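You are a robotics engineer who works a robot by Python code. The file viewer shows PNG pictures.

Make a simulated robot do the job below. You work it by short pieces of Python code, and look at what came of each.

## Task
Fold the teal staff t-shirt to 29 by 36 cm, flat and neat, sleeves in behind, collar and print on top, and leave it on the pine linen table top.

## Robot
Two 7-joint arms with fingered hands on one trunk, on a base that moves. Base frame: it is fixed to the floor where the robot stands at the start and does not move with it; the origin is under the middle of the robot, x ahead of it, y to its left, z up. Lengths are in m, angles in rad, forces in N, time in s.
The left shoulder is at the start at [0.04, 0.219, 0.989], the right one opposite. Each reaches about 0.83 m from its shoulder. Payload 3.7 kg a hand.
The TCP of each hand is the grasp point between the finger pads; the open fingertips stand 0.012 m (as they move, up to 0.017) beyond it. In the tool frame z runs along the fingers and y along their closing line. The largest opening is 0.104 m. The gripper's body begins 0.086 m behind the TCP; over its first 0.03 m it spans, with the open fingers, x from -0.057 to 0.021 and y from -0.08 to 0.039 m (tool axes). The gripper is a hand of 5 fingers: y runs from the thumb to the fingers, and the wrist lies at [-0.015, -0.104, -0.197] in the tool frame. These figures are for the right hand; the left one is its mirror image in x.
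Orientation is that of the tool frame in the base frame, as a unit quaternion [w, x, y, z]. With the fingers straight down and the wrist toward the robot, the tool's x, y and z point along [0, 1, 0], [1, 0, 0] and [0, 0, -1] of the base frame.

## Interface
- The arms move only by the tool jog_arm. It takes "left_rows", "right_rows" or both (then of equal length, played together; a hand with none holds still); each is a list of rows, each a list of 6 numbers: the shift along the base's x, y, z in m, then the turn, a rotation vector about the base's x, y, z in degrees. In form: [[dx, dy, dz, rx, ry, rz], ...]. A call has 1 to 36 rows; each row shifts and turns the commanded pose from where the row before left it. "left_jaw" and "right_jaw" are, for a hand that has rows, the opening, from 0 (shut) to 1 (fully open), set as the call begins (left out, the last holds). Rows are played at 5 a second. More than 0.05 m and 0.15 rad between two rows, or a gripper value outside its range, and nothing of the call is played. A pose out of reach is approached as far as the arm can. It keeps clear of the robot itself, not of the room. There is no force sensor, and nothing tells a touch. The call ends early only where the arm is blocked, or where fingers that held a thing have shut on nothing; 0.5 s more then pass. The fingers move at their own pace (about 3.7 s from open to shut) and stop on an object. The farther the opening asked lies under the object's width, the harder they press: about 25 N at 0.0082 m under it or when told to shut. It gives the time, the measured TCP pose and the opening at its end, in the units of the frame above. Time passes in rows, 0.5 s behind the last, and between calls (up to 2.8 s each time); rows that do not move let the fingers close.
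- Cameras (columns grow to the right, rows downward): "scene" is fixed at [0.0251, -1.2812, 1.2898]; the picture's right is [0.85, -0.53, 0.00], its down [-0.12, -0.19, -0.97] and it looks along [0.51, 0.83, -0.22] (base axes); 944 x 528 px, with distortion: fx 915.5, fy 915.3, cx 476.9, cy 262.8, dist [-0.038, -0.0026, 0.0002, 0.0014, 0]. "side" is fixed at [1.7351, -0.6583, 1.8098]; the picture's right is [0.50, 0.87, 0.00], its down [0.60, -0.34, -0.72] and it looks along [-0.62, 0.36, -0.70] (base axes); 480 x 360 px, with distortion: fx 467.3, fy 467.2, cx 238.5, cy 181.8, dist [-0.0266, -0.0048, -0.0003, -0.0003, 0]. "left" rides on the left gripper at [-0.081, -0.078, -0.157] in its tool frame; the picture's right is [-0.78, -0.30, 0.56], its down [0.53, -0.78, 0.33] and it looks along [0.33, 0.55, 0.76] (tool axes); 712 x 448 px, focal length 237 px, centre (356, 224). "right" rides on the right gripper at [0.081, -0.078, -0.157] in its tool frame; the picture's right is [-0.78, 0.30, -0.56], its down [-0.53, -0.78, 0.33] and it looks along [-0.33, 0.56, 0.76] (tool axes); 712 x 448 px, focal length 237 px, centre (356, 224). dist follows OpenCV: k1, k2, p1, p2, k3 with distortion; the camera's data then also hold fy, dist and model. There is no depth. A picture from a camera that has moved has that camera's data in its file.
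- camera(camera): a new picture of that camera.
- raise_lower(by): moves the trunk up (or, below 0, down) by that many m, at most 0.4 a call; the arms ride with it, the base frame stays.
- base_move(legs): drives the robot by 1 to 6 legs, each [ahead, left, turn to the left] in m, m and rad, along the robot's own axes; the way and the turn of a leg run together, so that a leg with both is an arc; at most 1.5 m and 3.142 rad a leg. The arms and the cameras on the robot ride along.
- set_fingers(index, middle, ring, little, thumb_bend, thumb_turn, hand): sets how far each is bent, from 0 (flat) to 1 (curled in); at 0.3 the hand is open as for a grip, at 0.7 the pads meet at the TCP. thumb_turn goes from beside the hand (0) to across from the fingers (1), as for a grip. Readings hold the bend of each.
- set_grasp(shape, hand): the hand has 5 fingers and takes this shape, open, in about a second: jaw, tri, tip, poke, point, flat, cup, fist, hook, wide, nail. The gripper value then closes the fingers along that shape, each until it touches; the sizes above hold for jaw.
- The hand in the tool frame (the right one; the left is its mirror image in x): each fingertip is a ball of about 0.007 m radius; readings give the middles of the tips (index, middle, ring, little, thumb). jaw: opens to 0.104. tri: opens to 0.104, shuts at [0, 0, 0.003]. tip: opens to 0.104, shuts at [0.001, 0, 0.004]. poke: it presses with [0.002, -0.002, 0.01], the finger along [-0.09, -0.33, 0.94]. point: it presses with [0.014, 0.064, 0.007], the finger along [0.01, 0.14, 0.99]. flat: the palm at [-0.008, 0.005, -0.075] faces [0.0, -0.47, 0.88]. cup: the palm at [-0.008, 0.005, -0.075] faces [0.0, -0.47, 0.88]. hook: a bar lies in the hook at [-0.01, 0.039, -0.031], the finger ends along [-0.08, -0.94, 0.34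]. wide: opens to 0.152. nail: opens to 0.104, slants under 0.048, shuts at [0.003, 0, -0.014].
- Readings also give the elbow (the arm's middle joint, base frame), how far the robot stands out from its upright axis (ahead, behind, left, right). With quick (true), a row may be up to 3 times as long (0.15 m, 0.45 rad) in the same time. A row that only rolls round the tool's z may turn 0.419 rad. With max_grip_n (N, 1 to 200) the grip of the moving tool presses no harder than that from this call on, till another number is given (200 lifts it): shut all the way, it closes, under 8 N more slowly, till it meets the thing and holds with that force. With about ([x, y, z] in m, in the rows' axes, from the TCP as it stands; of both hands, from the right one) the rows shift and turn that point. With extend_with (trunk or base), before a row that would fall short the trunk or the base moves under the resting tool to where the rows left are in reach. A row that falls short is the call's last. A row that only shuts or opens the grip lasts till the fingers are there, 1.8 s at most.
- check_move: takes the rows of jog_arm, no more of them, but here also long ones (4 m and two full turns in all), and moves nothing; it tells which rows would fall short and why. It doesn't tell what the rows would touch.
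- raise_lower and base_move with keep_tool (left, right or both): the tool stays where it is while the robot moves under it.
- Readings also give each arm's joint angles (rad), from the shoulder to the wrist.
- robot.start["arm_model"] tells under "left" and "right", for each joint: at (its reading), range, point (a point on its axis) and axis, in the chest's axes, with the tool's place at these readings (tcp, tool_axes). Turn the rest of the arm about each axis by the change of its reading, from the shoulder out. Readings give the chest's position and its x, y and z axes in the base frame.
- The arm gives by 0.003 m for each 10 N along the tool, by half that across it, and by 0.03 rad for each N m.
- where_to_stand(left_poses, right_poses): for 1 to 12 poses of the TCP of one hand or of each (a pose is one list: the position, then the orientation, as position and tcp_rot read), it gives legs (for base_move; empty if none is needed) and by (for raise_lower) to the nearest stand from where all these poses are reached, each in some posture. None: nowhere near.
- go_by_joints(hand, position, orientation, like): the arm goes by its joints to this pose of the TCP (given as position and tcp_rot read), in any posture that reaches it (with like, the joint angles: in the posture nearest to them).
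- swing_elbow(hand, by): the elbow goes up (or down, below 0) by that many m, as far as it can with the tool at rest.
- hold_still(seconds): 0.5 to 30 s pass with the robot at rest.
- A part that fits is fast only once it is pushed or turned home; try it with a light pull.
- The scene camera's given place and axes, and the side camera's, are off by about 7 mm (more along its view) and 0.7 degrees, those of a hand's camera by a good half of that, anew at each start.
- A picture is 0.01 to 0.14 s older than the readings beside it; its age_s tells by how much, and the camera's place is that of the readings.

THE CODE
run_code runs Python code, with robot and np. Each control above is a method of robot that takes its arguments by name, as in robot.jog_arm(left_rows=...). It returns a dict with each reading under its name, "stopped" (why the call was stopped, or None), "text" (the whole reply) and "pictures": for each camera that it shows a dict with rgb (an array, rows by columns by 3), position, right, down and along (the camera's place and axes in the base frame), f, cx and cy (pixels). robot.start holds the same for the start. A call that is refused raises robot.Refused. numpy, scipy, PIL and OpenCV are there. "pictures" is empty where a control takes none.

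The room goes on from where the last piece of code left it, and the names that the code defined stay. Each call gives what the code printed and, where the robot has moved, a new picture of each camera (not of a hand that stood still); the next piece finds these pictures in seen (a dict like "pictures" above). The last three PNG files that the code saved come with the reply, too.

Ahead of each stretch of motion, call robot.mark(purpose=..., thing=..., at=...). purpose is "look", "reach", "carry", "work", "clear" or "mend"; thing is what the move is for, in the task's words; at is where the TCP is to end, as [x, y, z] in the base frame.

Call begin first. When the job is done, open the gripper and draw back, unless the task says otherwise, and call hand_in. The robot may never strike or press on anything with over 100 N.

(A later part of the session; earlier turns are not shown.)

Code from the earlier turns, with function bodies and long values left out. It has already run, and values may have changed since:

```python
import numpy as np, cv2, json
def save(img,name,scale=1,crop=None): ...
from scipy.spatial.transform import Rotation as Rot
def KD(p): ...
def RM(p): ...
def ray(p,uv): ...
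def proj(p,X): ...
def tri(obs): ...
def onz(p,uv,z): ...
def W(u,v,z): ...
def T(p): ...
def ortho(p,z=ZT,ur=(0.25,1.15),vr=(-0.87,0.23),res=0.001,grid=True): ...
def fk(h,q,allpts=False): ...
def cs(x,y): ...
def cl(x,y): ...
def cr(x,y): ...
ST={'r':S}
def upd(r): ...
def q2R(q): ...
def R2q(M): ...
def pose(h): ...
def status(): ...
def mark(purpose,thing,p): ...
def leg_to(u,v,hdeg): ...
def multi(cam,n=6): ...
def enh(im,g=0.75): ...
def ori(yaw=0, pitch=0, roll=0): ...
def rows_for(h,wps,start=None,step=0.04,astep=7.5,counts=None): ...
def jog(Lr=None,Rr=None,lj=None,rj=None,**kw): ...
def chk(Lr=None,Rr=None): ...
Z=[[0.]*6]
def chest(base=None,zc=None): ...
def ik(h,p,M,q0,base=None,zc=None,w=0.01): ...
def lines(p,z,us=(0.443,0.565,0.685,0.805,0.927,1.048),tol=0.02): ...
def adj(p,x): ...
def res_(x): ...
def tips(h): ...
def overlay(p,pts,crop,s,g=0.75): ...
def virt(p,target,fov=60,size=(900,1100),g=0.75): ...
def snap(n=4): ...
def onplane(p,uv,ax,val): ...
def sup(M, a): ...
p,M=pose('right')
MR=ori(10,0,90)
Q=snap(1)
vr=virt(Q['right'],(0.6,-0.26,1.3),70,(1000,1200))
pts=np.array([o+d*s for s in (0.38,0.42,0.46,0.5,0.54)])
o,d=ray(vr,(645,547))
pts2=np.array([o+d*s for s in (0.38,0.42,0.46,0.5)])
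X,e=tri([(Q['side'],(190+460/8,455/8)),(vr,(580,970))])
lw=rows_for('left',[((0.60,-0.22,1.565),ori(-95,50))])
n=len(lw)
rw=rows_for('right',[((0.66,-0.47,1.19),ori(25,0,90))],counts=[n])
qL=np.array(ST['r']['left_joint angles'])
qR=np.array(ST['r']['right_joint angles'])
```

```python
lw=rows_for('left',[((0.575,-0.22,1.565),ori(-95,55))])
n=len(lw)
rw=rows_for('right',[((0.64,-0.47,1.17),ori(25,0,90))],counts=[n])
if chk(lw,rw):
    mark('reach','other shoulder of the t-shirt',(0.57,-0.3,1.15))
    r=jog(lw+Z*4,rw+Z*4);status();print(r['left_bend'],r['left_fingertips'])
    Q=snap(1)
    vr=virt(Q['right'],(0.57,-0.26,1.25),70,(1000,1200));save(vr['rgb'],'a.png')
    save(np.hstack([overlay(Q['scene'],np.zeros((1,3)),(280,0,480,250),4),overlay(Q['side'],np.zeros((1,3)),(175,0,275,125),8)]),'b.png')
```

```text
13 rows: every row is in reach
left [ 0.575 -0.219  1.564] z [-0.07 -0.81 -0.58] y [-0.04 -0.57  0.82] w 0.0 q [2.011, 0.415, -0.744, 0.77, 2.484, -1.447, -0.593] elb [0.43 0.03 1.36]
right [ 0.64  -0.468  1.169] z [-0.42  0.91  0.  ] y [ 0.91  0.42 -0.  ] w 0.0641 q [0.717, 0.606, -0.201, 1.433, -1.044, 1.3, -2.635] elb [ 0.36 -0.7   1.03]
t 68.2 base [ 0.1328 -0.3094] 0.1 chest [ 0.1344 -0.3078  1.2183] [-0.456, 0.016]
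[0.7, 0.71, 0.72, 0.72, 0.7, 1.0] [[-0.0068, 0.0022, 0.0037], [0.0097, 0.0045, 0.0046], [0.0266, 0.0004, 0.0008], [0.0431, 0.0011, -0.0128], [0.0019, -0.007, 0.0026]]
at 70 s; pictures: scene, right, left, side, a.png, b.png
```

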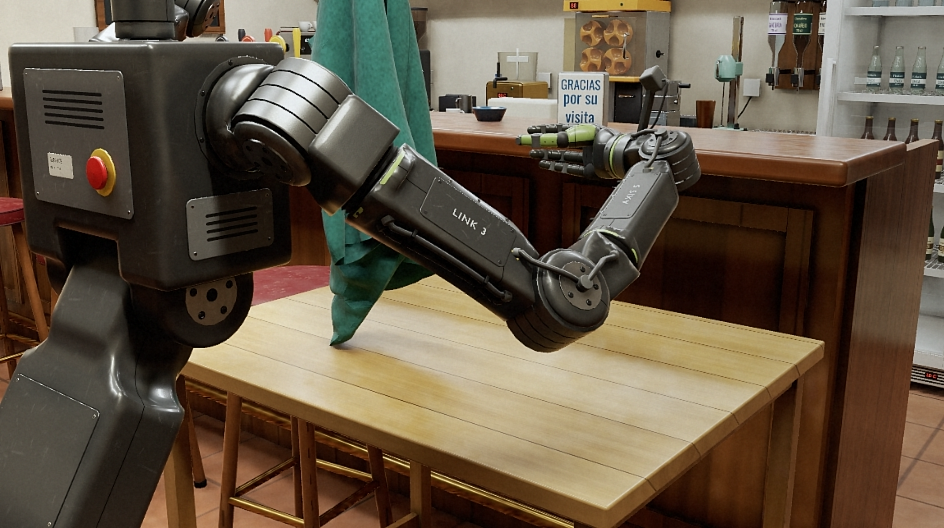

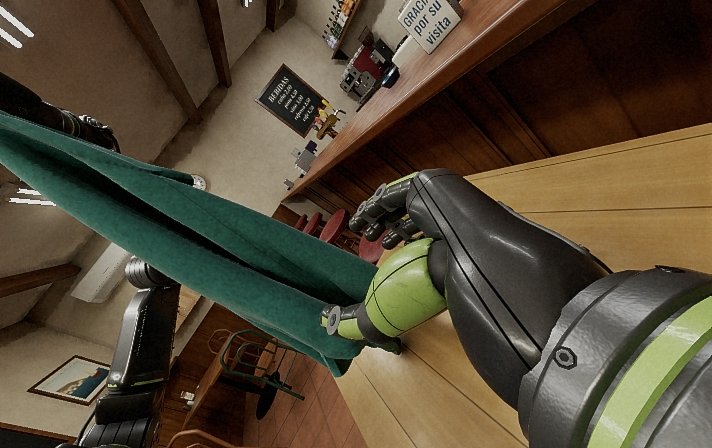

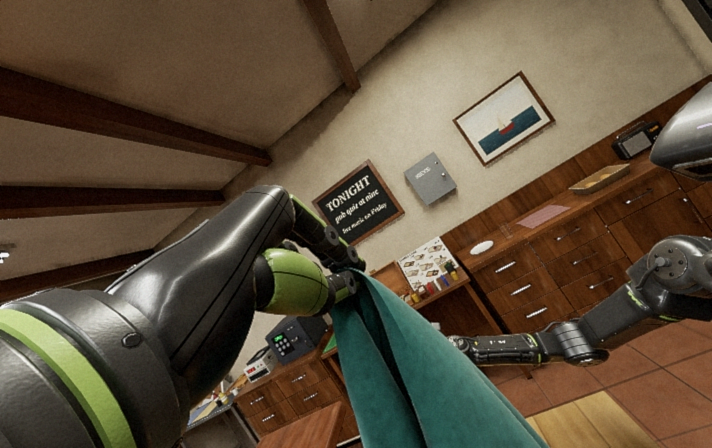

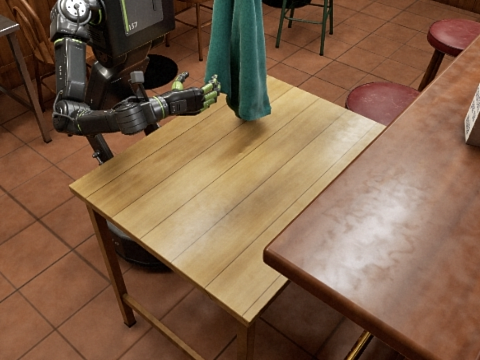

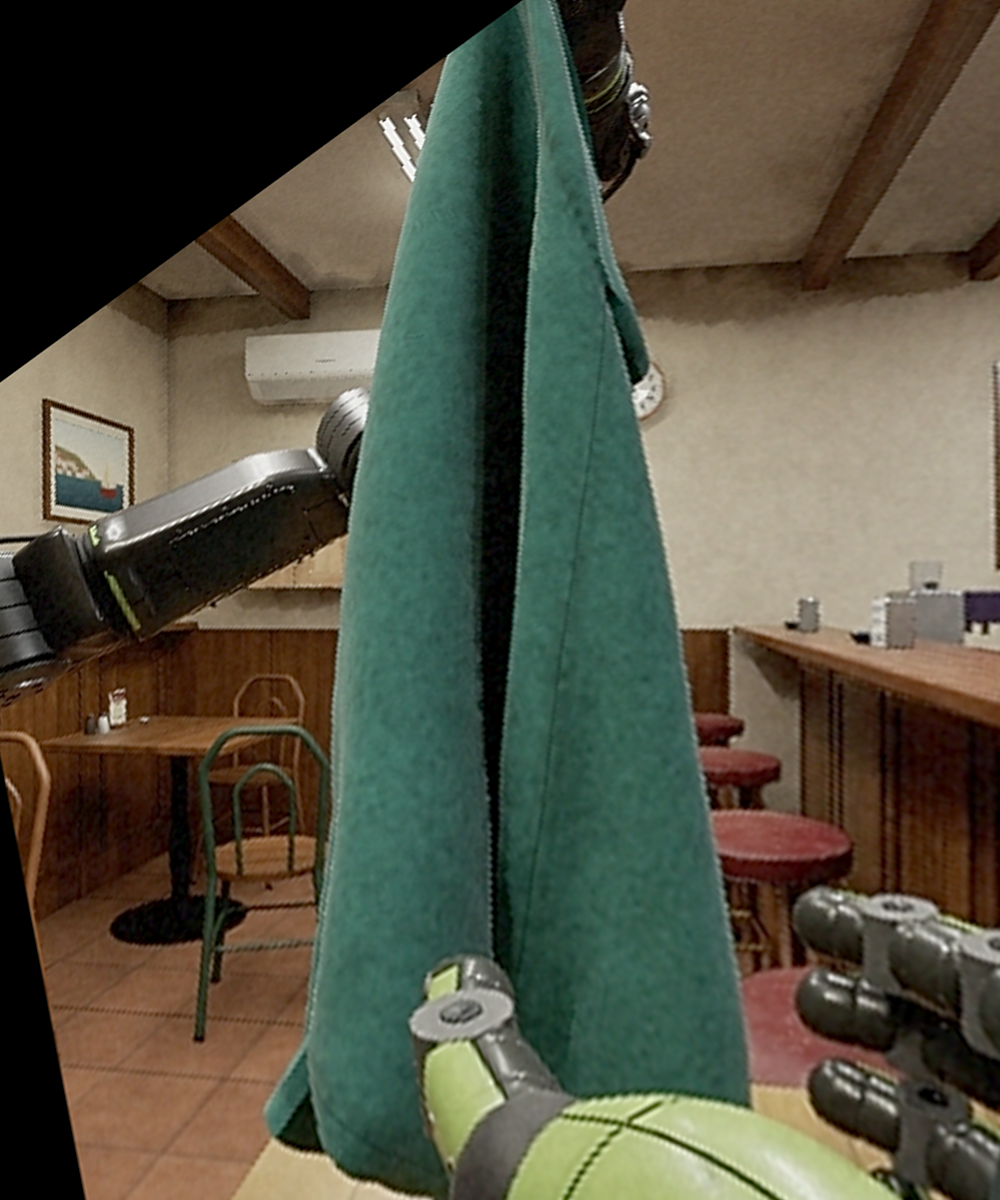

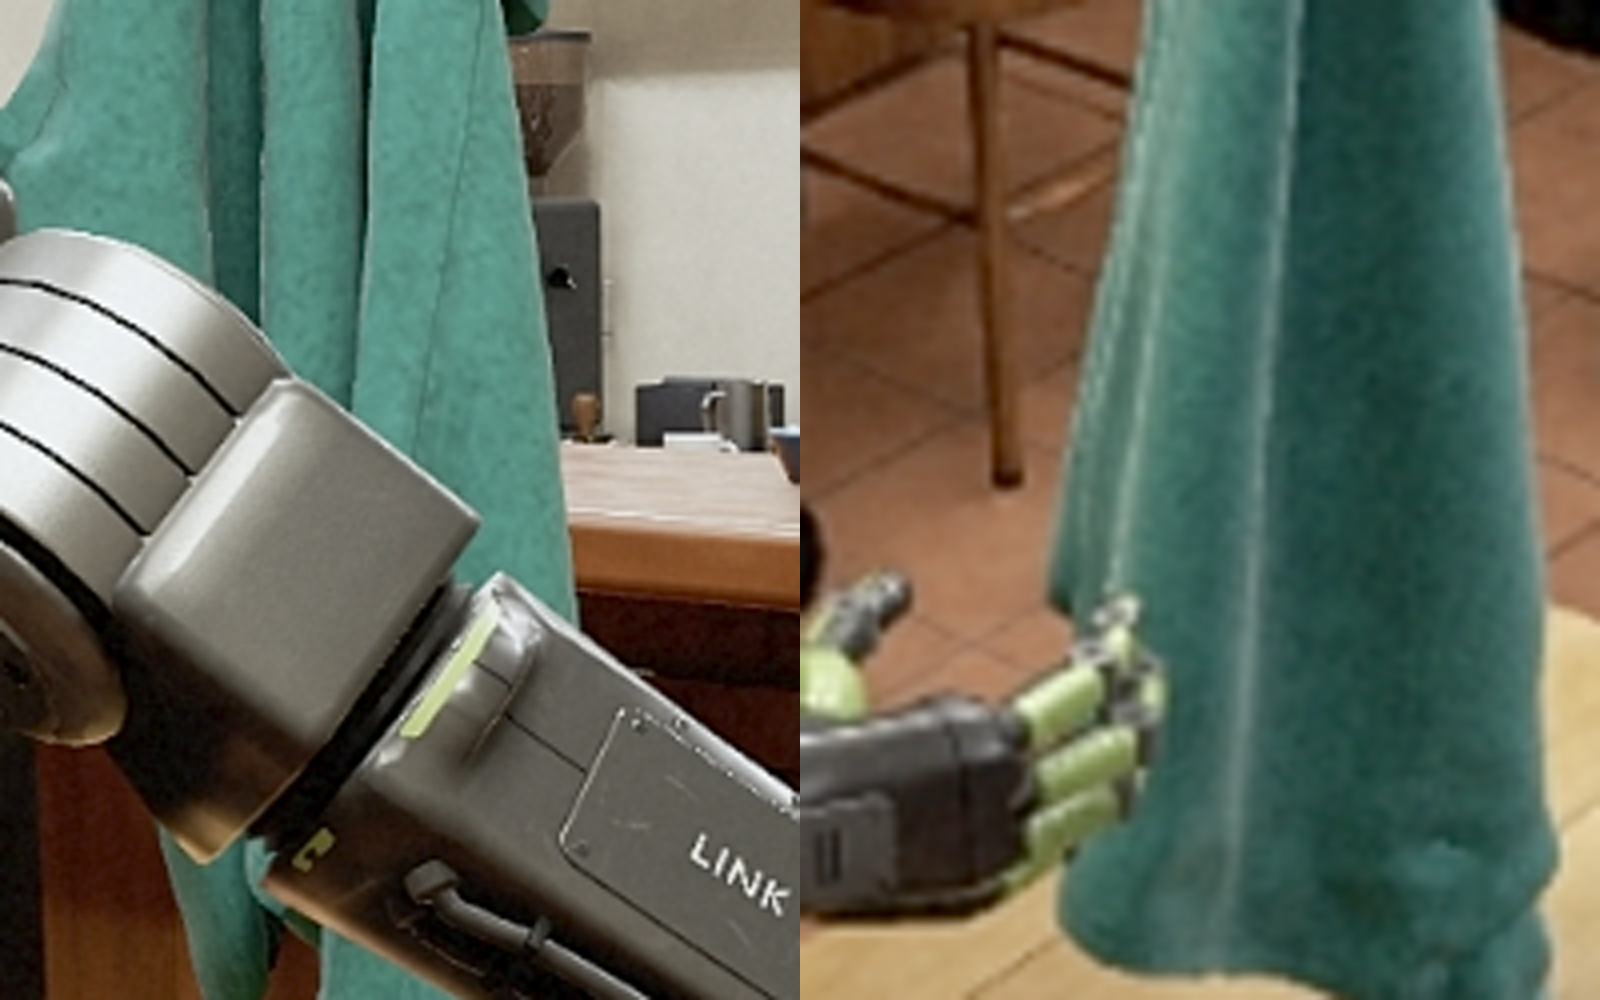

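```python
Q=snap(1)
vl=virt(Q['left'],(0.52,-0.22,1.35),70,(900,1100));vr=virt(Q['right'],(0.52,-0.24,1.12),45,(900,1100),0.6)
save(np.hstack([vl['rgb'],vr['rgb']]),'a.png')
save(overlay(Q['scene'],np.zeros((1,3)),(250,0,500,370),3.5),'b.png')
save(overlay(Q['side'],np.zeros((1,3)),(175,0,285,135),8),'c.png')
```

```text
at 73 s; pictures: a.png, b.png, c.png
```

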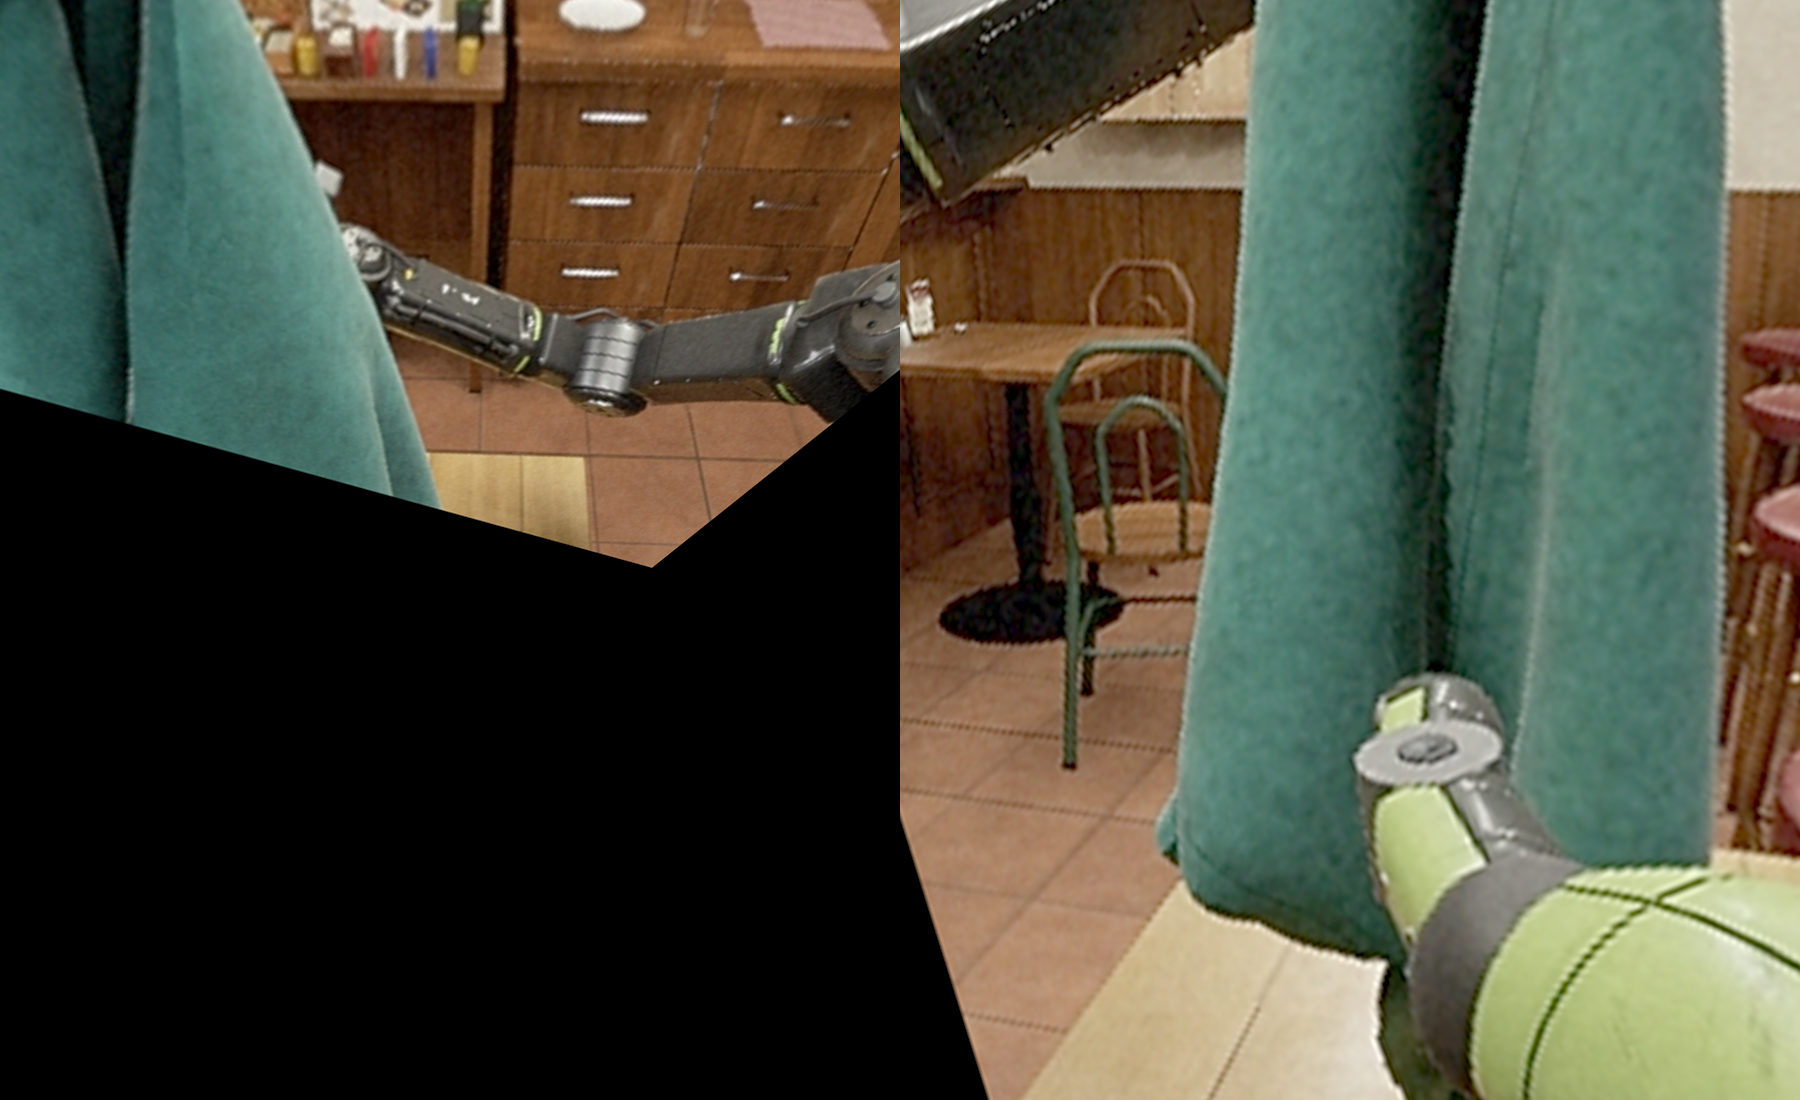

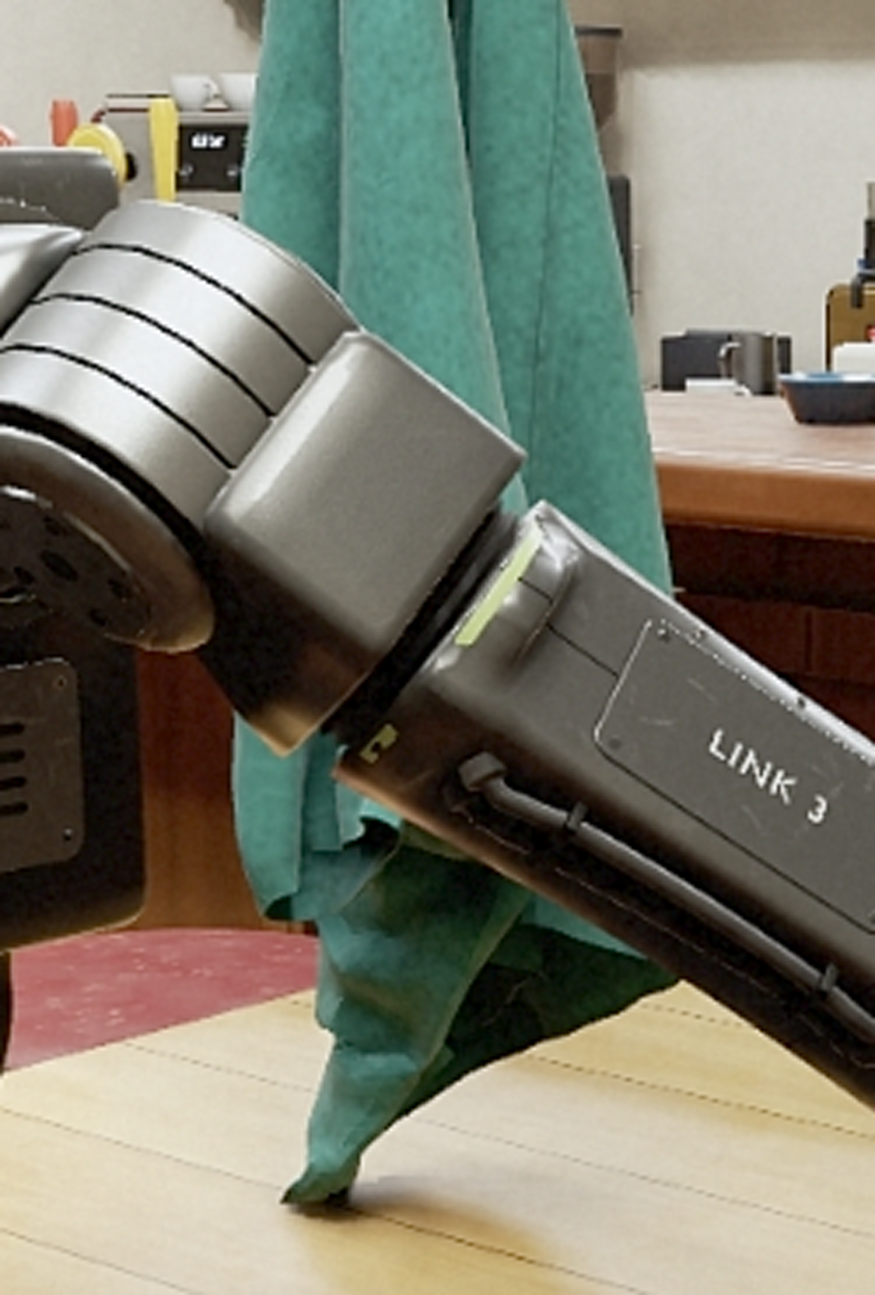

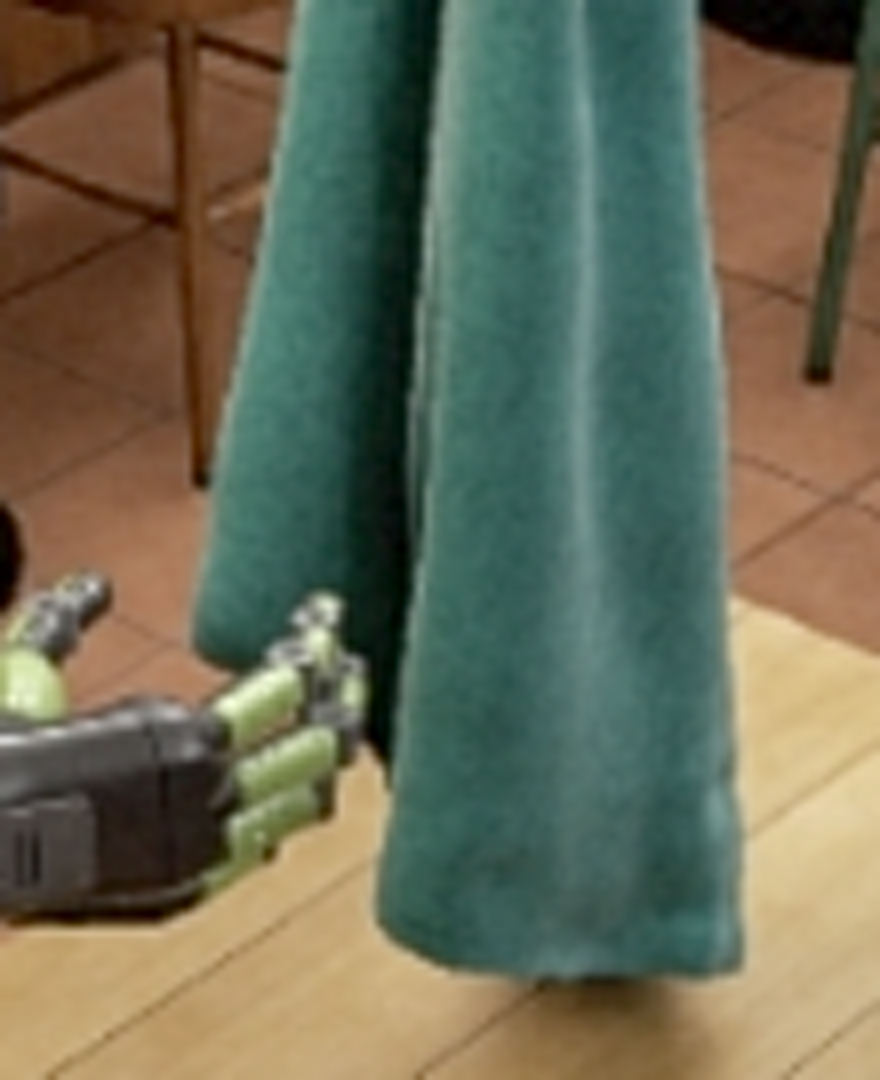

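```python
lw=rows_for('left',[((0.72,-0.17,1.575),ori(20,55))],counts=[16])
rw=rows_for('right',[((0.64,-0.45,1.18),ori(-20,0,90))],counts=[12])
if chk(lw,rw):
    mark('reach','other shoulder of the t-shirt',(0.72,-0.26,1.17))
    r=jog(lw+Z*4,rw+Z*4);status();print(r['left_bend'],r['left_fingertips'])
    Q=snap(1)
    vr=virt(Q['right'],(0.72,-0.2,1.25),70,(1000,1200));save(vr['rgb'],'a.png')
    save(np.hstack([overlay(Q['scene'],np.zeros((1,3)),(330,0,530,250),4),overlay(Q['side'],np.zeros((1,3)),(235,0,335,125),8)]),'b.png')
```

```text
16 rows: every row is in reach
left [ 0.719 -0.171  1.575] z [ 0.77  0.29 -0.57] y [0.54 0.19 0.82] w 0.0 q [2.463, 0.293, -1.63, 1.187, 0.813, -1.408, 1.091] elb [ 0.36 -0.02  1.46]
right [ 0.64  -0.451  1.18 ] z [ 0.34  0.94 -0.  ] y [ 0.94 -0.34 -0.  ] w 0.0641 q [0.344, 0.709, -0.155, 2.196, -2.271, 0.661, -1.487] elb [ 0.27 -0.73  1.  ]
t 76.7 base [ 0.1328 -0.3094] 0.1 chest [ 0.1329 -0.3085  1.2185] [-0.456, 0.016]
[0.7, 0.71, 0.72, 0.72, 0.7, 1.0] [[-0.0071, 0.003, 0.0043], [0.0105, 0.0031, 0.0042], [0.0266, 0.0004, 0.0008], [0.0431, 0.0011, -0.0128], [0.001, -0.0074, 0.0035]]
at 79 s; pictures: scene, right, left, side, a.png, b.png
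```

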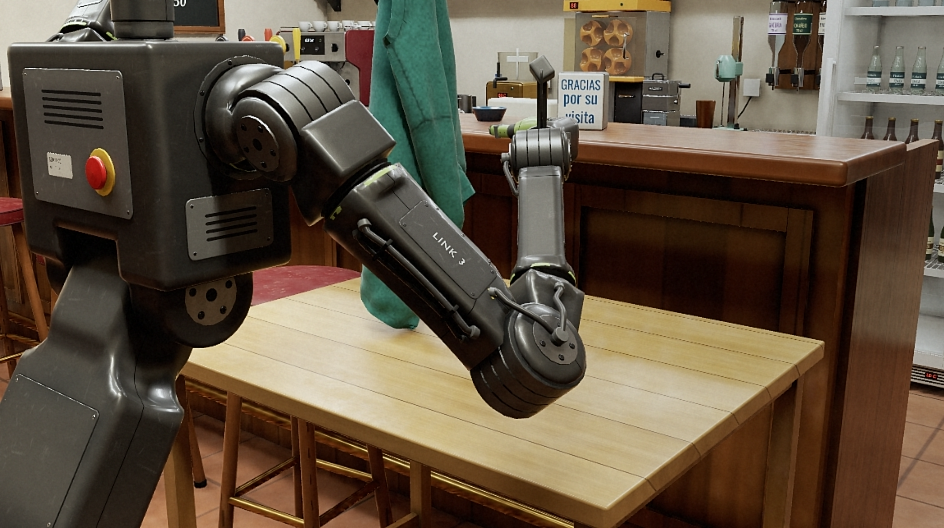

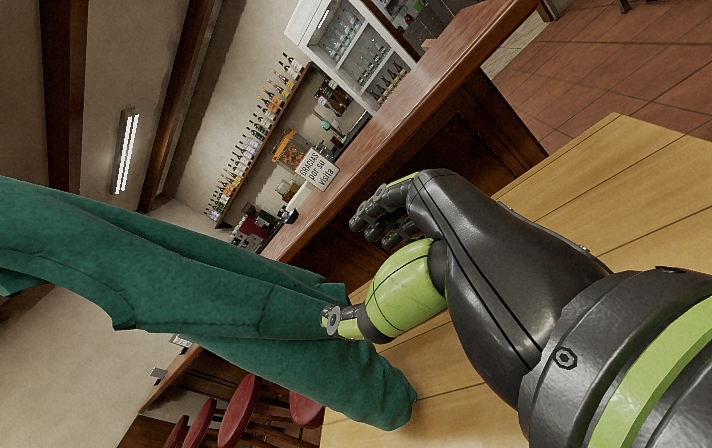

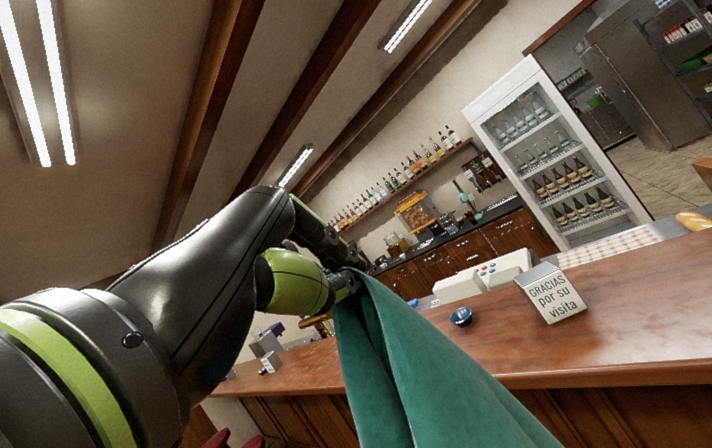

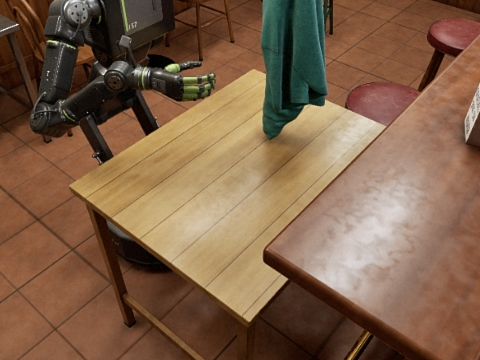

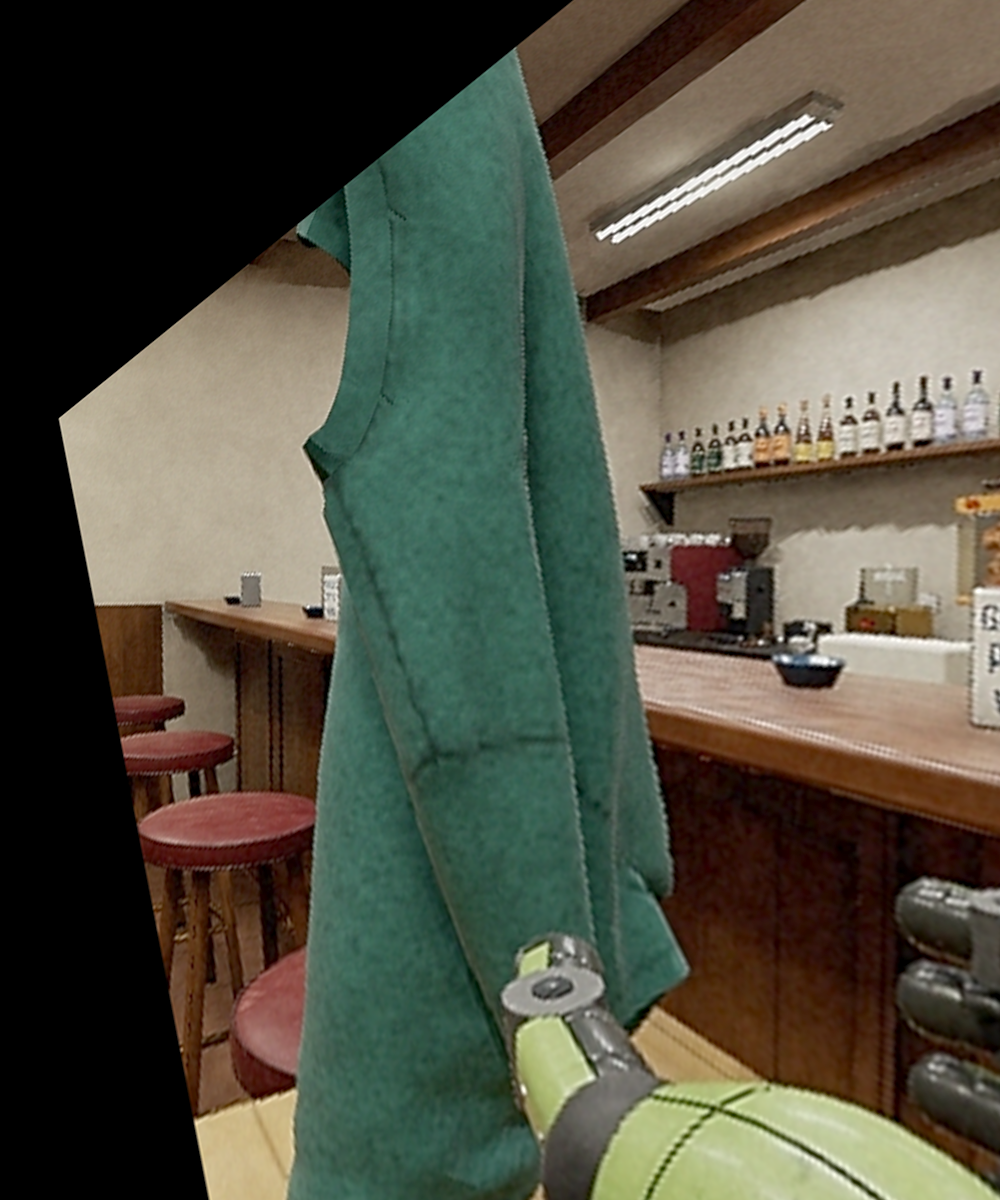

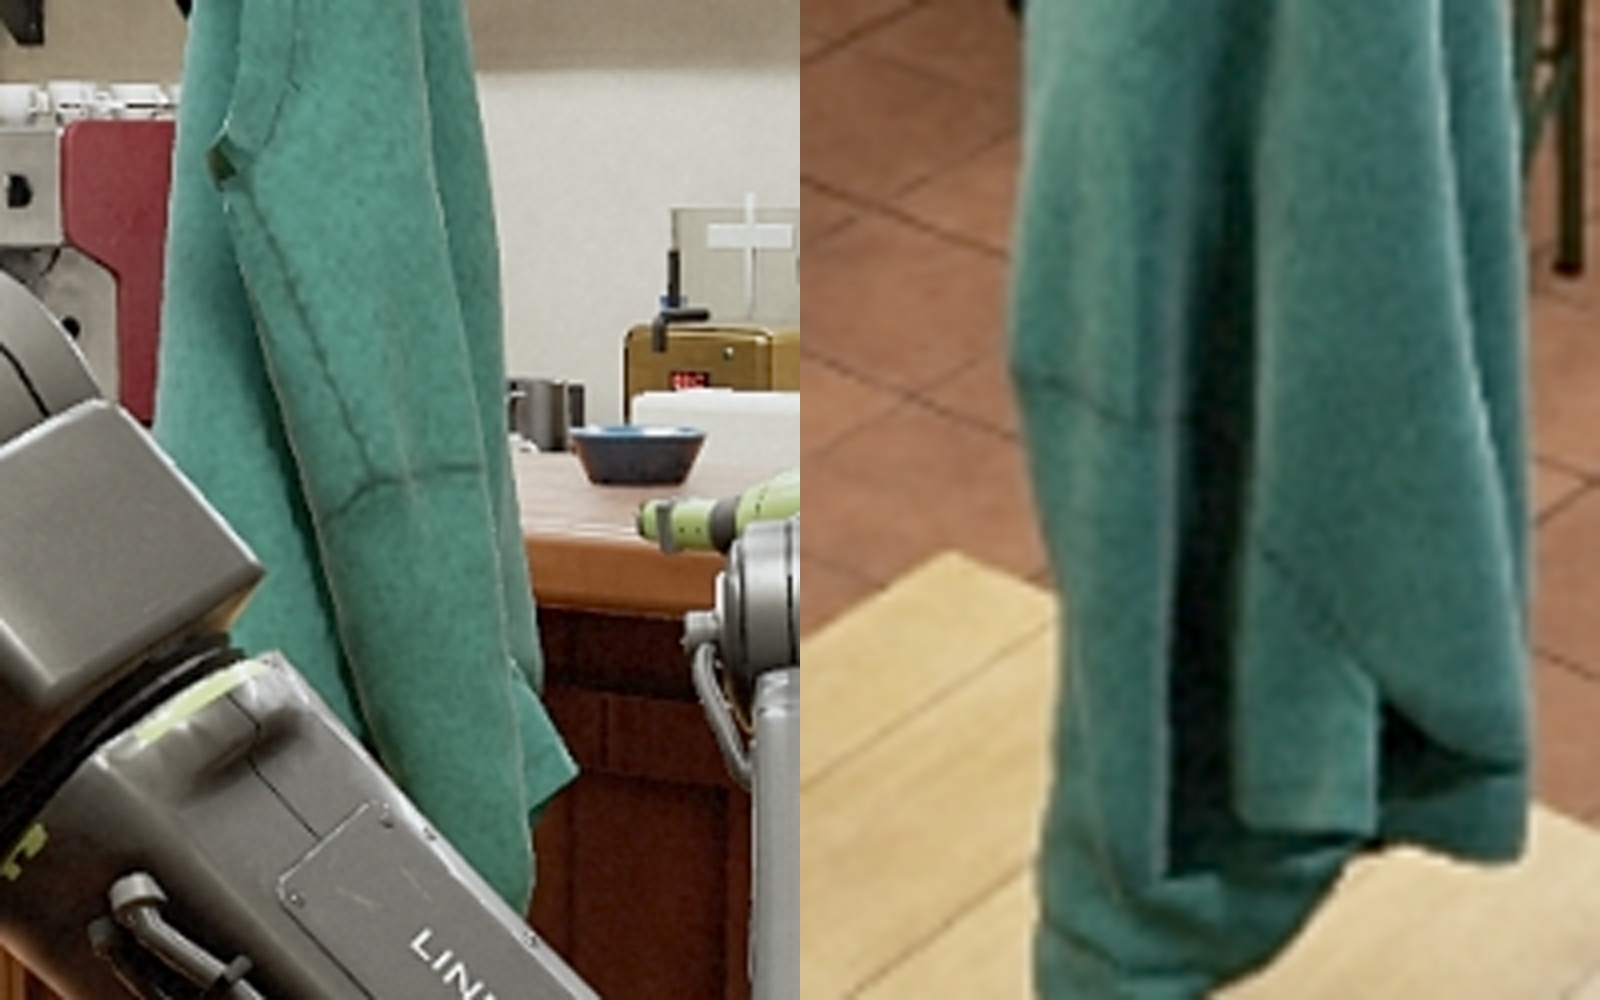

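```python
Q=snap(1)
vr=virt(Q['right'],(0.68,-0.24,1.25),50,(900,1000))
save(np.hstack([vr['rgb'],overlay(Q['scene'],np.zeros((1,3)),(330,0,530,250),4)]),'a.png')
save(overlay(Q['side'],np.zeros((1,3)),(235,0,335,125),8),'b.png')
```

```text
at 80 s; pictures: a.png, b.png
```

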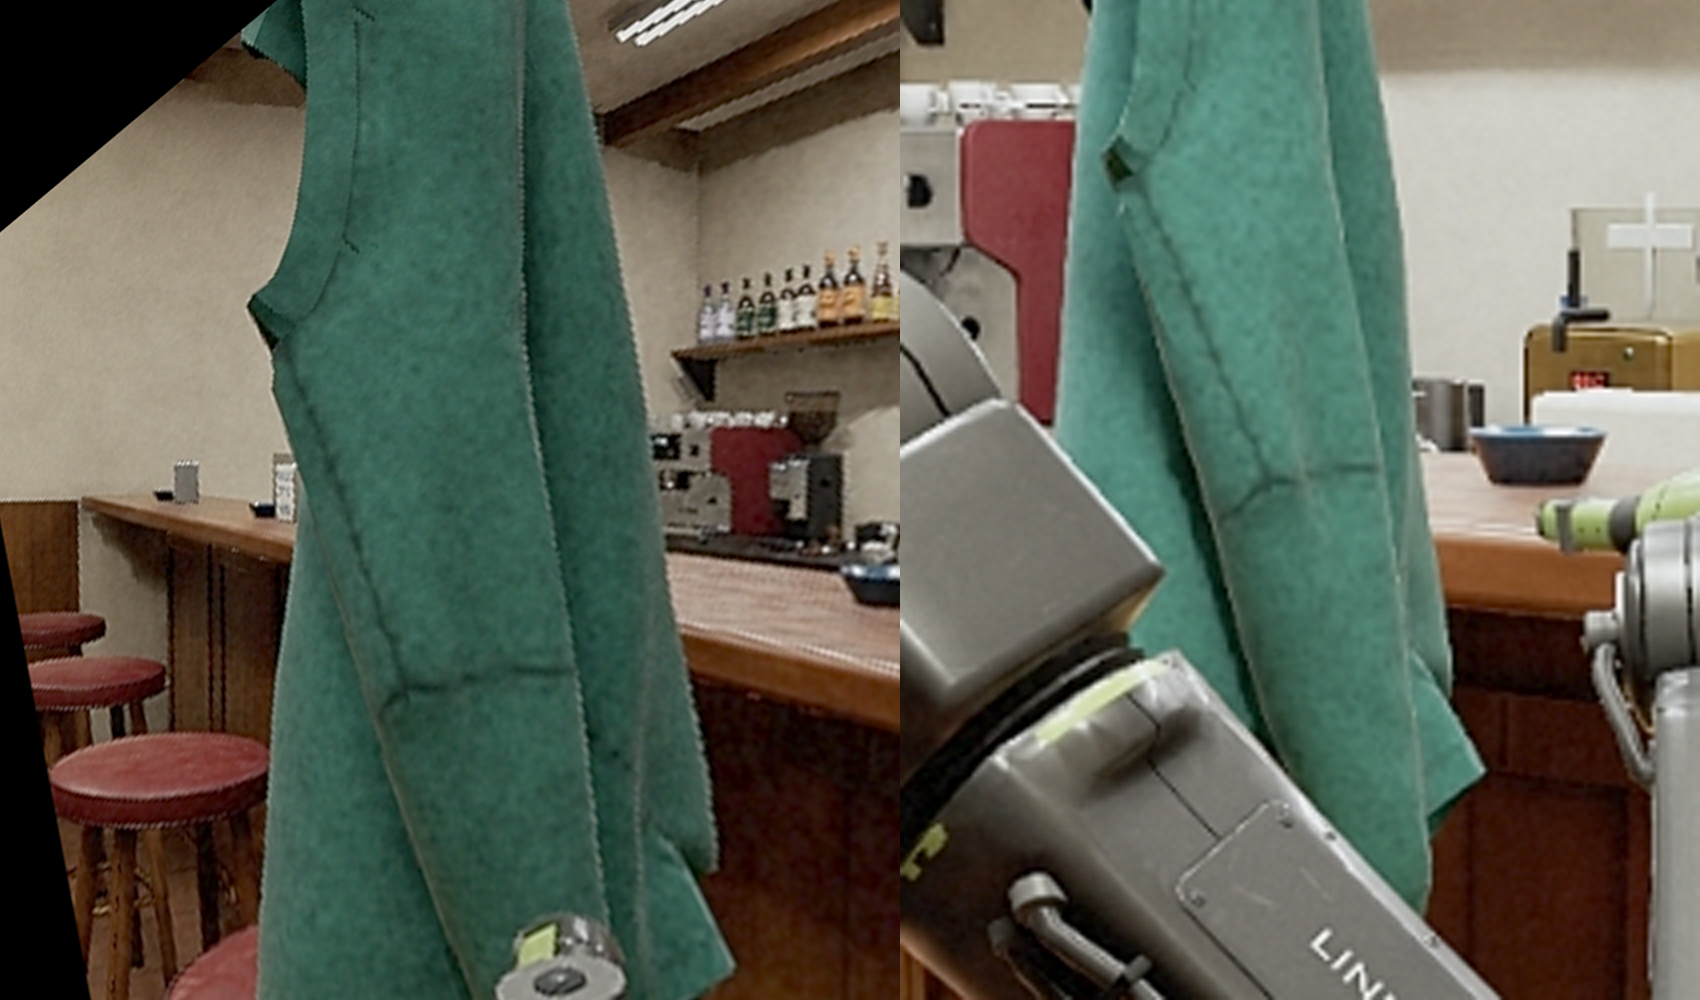

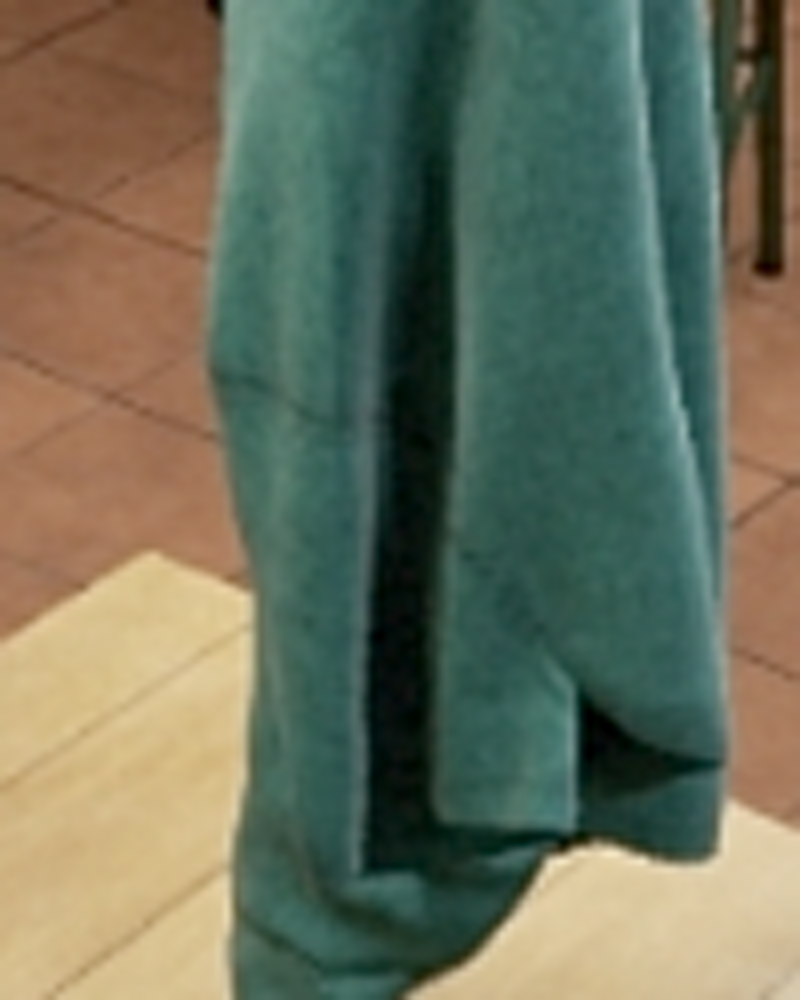

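```python
scn=Q['scene']
def s_(x,y): return (330+(x-900)/4-0.5-3,y/4-0.5+3.5)
for nm,ob in [('sh',[(vr,(403,692)),(scn,s_(1272,478)),(Q['side'],(235+215/8-.5,372/8-.5))]),('sh2',[(vr,(403,692)),(scn,s_(1272,478))]),('neck',[(vr,(250,303)),(scn,s_(1103,157))]),('seam right',[(vr,(570,672)),(Q['side'],(235+345/8-.5,425/8-.5))]),('underarm cuff',[(vr,(735,965)),(scn,s_(1483,772)),(Q['side'],(235+575/8-.5,830/8-.5))])]:
    X,e=tri(ob);print(nm,T(X),e)
print(proj(vr,tips('right')))
qR=np.array(ST['r']['right_joint angles'])
for y in (-30,-45,-60,-75):
    M=ori(y,0,90)
    for back in (0.08,0):
        print(y,back,ik('right',np.array((0.69,-0.27,1.2))-back*M[:,2],M,qR))
```

```text
sh [ 0.666 -0.244  1.179] [0.0079, 0.0031, 0.0099]
sh2 [ 0.6576 -0.2514  1.1849] [0.0022, 0.0022]
neck [ 0.6174 -0.2064  1.3117] [0.0069, 0.0069]
seam right [ 0.7281 -0.2489  1.18  ] [0.0078, 0.0078]
underarm cuff [ 0.8258 -0.2253  1.0429] [0.0055, 0.0018, 0.0072]
[[1024.76569846  926.90636525]
 [1030.03738527 1031.41915885]
 [1056.94832617 1144.3373858 ]
 [1112.27856783 1281.5780062 ]
 [ 577.87222107  994.21711736]]
-30 0.08 (array([ 0.37365481, -0.1968547 , -0.10218929,  2.23856548, -2.84234   ,
        1.10922298, -1.8545439 ]), 0.013208785907838146, array([ 0.30352845, -0.4626018 ,  0.93685552]))
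-30 0 (array([ 0.42528445, -0.38143   , -0.09788852,  1.98595964, -2.84234   ,
        0.94314167, -2.05036317]), 0.035582632271180824, array([ 0.31087344, -0.40675784,  0.95955474]))
-45 0.08 (array([ 0.1748984 , -0.38143   , -0.0440152 ,  2.28207282, -2.84234   ,
        0.90379542, -2.11784515]), 0.07693907965905339, array([ 0.24240634, -0.40780089,  0.93278859]))
-45 0 (array([ 0.32234399, -0.38143   , -0.09109561,  1.97493316, -2.84234   ,
        0.71186623, -2.12235068]), 0.09501771115166098, array([ 0.28350851, -0.40690068,  0.9465869 ]))
-60 0.08 (array([-0.03723136, -0.38143   , -0.12722399,  2.25825372, -2.84234   ,
        0.51491405, -2.22167964]), 0.1387247183252651, array([ 0.18044454, -0.40630824,  0.92494843]))
-60 0 (array([ 1.87769459,  0.11675811, -1.9709425 ,  1.90020284, -2.84234   ,
        1.77948425,  0.44042303]), 0.003190426857062836, array([ 0.47667917, -0.54535818,  1.30706313]))
-75 0.08 (array([-0.14671853, -0.38143   , -0.53576714,  1.86167356, -2.23633661,
       -0.63369934, -2.98197   ]), 0.16381718190088876, array([ 0.14604336, -0.39921806,  0.92897731]))
-75 0 (array([ 0.13872081, -0.38143   , -0.129401  ,  1.8419893 , -2.84234   ,
        0.0580724 , -2.32116874]), 0.20191679957109987, array([ 0.23176932, -0.40622943,  0.93102692]))
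at 80 s; pictures: none, as the robot has not moved
```

```python
q0=np.array([1.66,0.9,-1.47,2.0,-0.6,-0.7,-2.4])
for y in (-45,-60,-70):
    M=ori(y,0,90)
    for back in (0.09,0):
        q,e,el=ik('right',np.array((0.675,-0.24,1.185))-back*M[:,2],M,q0);print(y,back,q.round(2),round(e,3),el.round(2),(np.array((0.675,-0.24,1.185))-back*M[:,2]+M@np.array([-0.015,-0.104,-0.197])).round(2))
```

```text
-45 0.09 [ 1.58  0.47 -1.78  2.32 -0.11 -1.72 -2.98] 0.001 [ 0.46 -0.65  1.22] [ 0.4  -0.37  1.17]
-45 0 [ 1.58  0.28 -1.74  1.98 -0.07 -1.57 -2.98] 0.001 [ 0.48 -0.6   1.22] [ 0.46 -0.31  1.17]
-60 0.09 [ 1.57  0.27 -1.75  2.2  -0.04 -1.99 -2.98] 0.031 [ 0.48 -0.59  1.21] [ 0.37 -0.29  1.17]
-60 0 [ 1.57  0.09 -1.73  1.86  0.   -1.88 -2.98] 0.001 [ 0.49 -0.54  1.21] [ 0.45 -0.25  1.17]
-70 0.09 [ 1.57  0.2  -1.73  2.07 -0.   -1.99 -2.98] 0.075 [ 0.49 -0.57  1.21] [ 0.37 -0.24  1.17]
-70 0 [ 1.79 -0.09 -1.93  1.73  0.37 -1.99 -2.7 ] 0.002 [ 0.48 -0.48  1.28] [ 0.45 -0.21  1.17]
at 80 s; pictures: none, as the robot has not moved
```

```python
pL,MLc=pose('left');sh=np.array([0.66,-0.248,1.183])
for psi,pl in [(40,(0.68,-0.26,1.55)),(45,(0.66,-0.26,1.55)),(40,(0.66,-0.28,1.55))]:
    Rz=Rot.from_euler('z',psi-20,degrees=True).as_matrix();s2=np.array(pl)+Rz@(sh-pL)
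    print(psi,pl,s2.round(3),ik('left',pl,ori(psi,55),np.array(ST['r']['left_joint angles']))[0].round(2))
    for y in (-30,-40,-50):
        M=ori(y,0,90);gp=s2+0.018*M[:,2]
        lw=rows_for('left',[(pl,ori(psi,55))],counts=[6]);rw=rows_for('right',[(gp-0.09*M[:,2],M),(gp,M)],counts=[6,3])
        print(y,end=' ');chk(lw,rw)
```

```text
40 (0.68, -0.26, 1.55) [ 0.651 -0.353  1.158] [ 2.47 -0.15 -1.73  0.85  0.77 -1.77  1.2 ]
-30 9 rows: right hand would fall short: row 9 (row 9: the arm would meet the robot's body; short by 0.016 m and 0.0 rad; another posture of the arm reaches the last pose; with extend_with the robot looks for a place from which the rows are in reach)
-40 9 rows: right hand would fall short: row 6, 7, 8, 9 (row 6: joint 5 at its end (1 is at the shoulder); short by 0.009 m and 0.052 rad; another posture of the arm reaches the last pose; with extend_with the robot looks for a place from which the rows are in reach)
-50 9 rows: right hand would fall short: row 4, 5, 6, 7, 8, 9 (row 4: joint 5 at its end (1 is at the shoulder); short by 0.006 m and 0.035 rad; another posture of the arm reaches the last pose; with extend_with the robot looks for a place from which the rows are in reach)
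45 (0.66, -0.26, 1.55) [ 0.639 -0.355  1.158] [ 2.49 -0.2  -1.74  0.82  0.77 -1.86  1.19]
-30 9 rows: right hand would fall short: row 9 (row 9: the arm would meet the robot's body; short by 0.016 m and 0.0 rad; another posture of the arm reaches the last pose; with extend_with the robot looks for a place from which the rows are in reach)
-40 9 rows: right hand would fall short: row 6, 7, 8, 9 (row 6: joint 5 at its end (1 is at the shoulder); short by 0.01 m and 0.052 rad; another posture of the arm reaches the last pose; with extend_with the robot looks for a place from which the rows are in reach)
-50 9 rows: right hand would fall short: row 4, 5, 6, 7, 8, 9 (row 4: the arm would meet the robot's body; short by 0.007 m and 0.035 rad; another posture of the arm reaches the last pose; with extend_with the robot looks for a place from which the rows are in reach)
40 (0.66, -0.28, 1.55) [ 0.631 -0.373  1.158] [ 2.5  -0.19 -1.71  0.85  0.79 -1.81  1.21]
-30 9 rows: every row is in reach
-40 9 rows: right hand would fall short: row 6, 7, 8, 9 (row 6: joint 4, 5 at its end (1 is at the shoulder); short by 0.007 m and 0.035 rad; another posture of the arm reaches the last pose; with extend_with the robot looks for a place from which the rows are in reach)
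-50 9 rows: right hand would fall short: row 5, 6, 7, 8, 9 (row 5: joint 4, 5 at its end (1 is at the shoulder); short by 0.012 m and 0.087 rad; another posture of the arm reaches the last pose; with extend_with the robot looks for a place from which the rows are in reach)
at 80 s; pictures: scene, side
```

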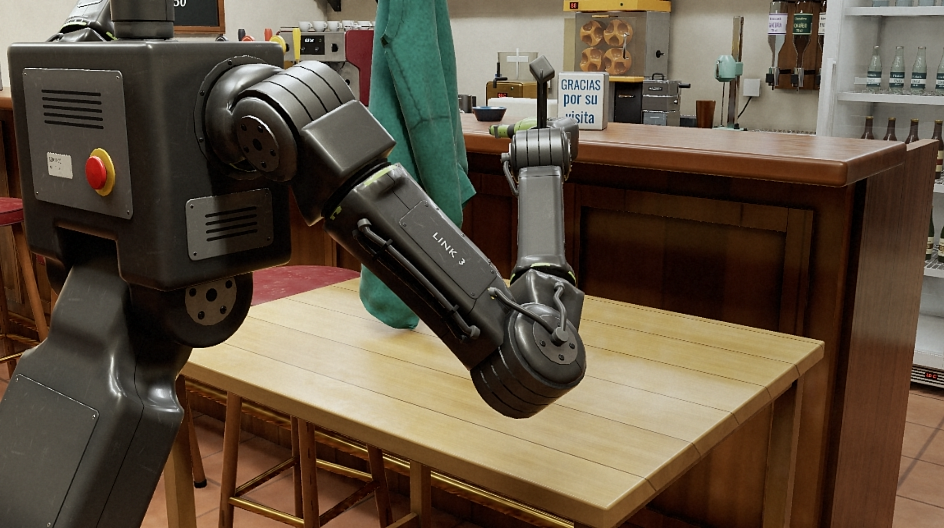

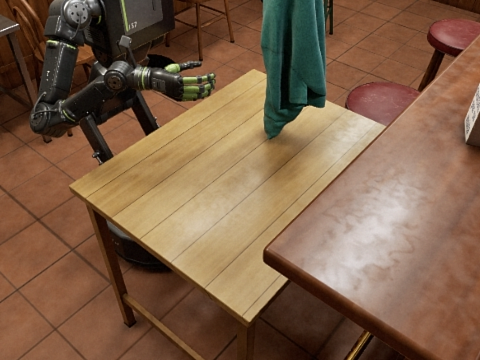

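```python
psi,pl=35,(0.69,-0.23,1.57)
Rz=Rot.from_euler('z',psi-20,degrees=True).as_matrix();s2=np.array(pl)+Rz@(sh-pL);print(s2)
print(ik('left',pl,ori(psi,55),np.array(ST['r']['left_joint angles'])))
for y in (-45,-52,-60):
    M=ori(y,0,105)
    for back in (0.10,-0.02):
        p=s2-back*M[:,2];q,e,el=ik('right',p,M,q0);print(y,back,q.round(2),round(e,3),el.round(2),(p+M@np.array([-0.015,-0.104,-0.197])).round(2))
M=ori(-48,0,105);p=s2-0.10*M[:,2];qg,e,el=ik('right',p,M,q0)
c,A=chest();qR=np.array(ST['r']['right_joint angles'])
for s in np.linspace(0,1,7):
    pos,Ax,pts=fk('right',qR+(qg-qR)*s,True);print((c+A@pos).round(3),(A@Ax)[:,2].round(2),(c+A@pts[3]).round(2))
```

```text
[ 0.6529965  -0.31984627  1.1775    ]
(array([ 2.49085593, -0.02750982, -1.69997785,  0.93729205,  0.78125375,
       -1.67273075,  1.16400684]), 0.0003692400989063675, array([ 0.36551676, -0.11706918,  1.46914311]))
-45 0.1 [ 1.18  0.79 -1.76  2.4  -0.74 -1.57 -2.88] 0.001 [ 0.39 -0.74  1.13] [ 0.38 -0.45  1.09]
-45 -0.02 [ 1.35  0.48 -1.69  2.07 -0.5  -1.51 -2.87] 0.001 [ 0.45 -0.66  1.15] [ 0.46 -0.36  1.12]
-52 0.1 [ 1.16  0.64 -1.76  2.39 -0.75 -1.79 -2.98] 0.001 [ 0.41 -0.7   1.11] [ 0.37 -0.41  1.09]
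-52 -0.02 [ 1.33  0.4  -1.68  2.03 -0.49 -1.67 -2.92] 0.001 [ 0.46 -0.63  1.15] [ 0.46 -0.34  1.12]
-60 0.1 [ 1.21  0.52 -1.82  2.33 -0.73 -1.99 -2.98] 0.016 [ 0.44 -0.67  1.11] [ 0.36 -0.37  1.09]
-60 -0.02 [ 1.32  0.32 -1.66  1.98 -0.49 -1.82 -2.98] 0.001 [ 0.47 -0.61  1.14] [ 0.46 -0.31  1.12]
[ 0.638 -0.45   1.182] [ 0.34  0.94 -0.  ] [ 0.27 -0.73  1.  ]
[ 0.568 -0.36   1.245] [-0.    0.98  0.2 ] [ 0.3  -0.73  1.01]
[ 0.511 -0.327  1.292] [-0.2   0.89  0.41] [ 0.33 -0.73  1.03]
[ 0.495 -0.326  1.313] [-0.19  0.78  0.6 ] [ 0.35 -0.72  1.04]
[ 0.518 -0.333  1.298] [0.03 0.72 0.69] [ 0.37 -0.72  1.07]
[ 0.556 -0.347  1.239] [0.37 0.71 0.59] [ 0.39 -0.72  1.09]
[ 0.582 -0.385  1.152] [0.72 0.65 0.26] [ 0.4  -0.72  1.12]
at 80 s; pictures: none, as the robot has not moved
```

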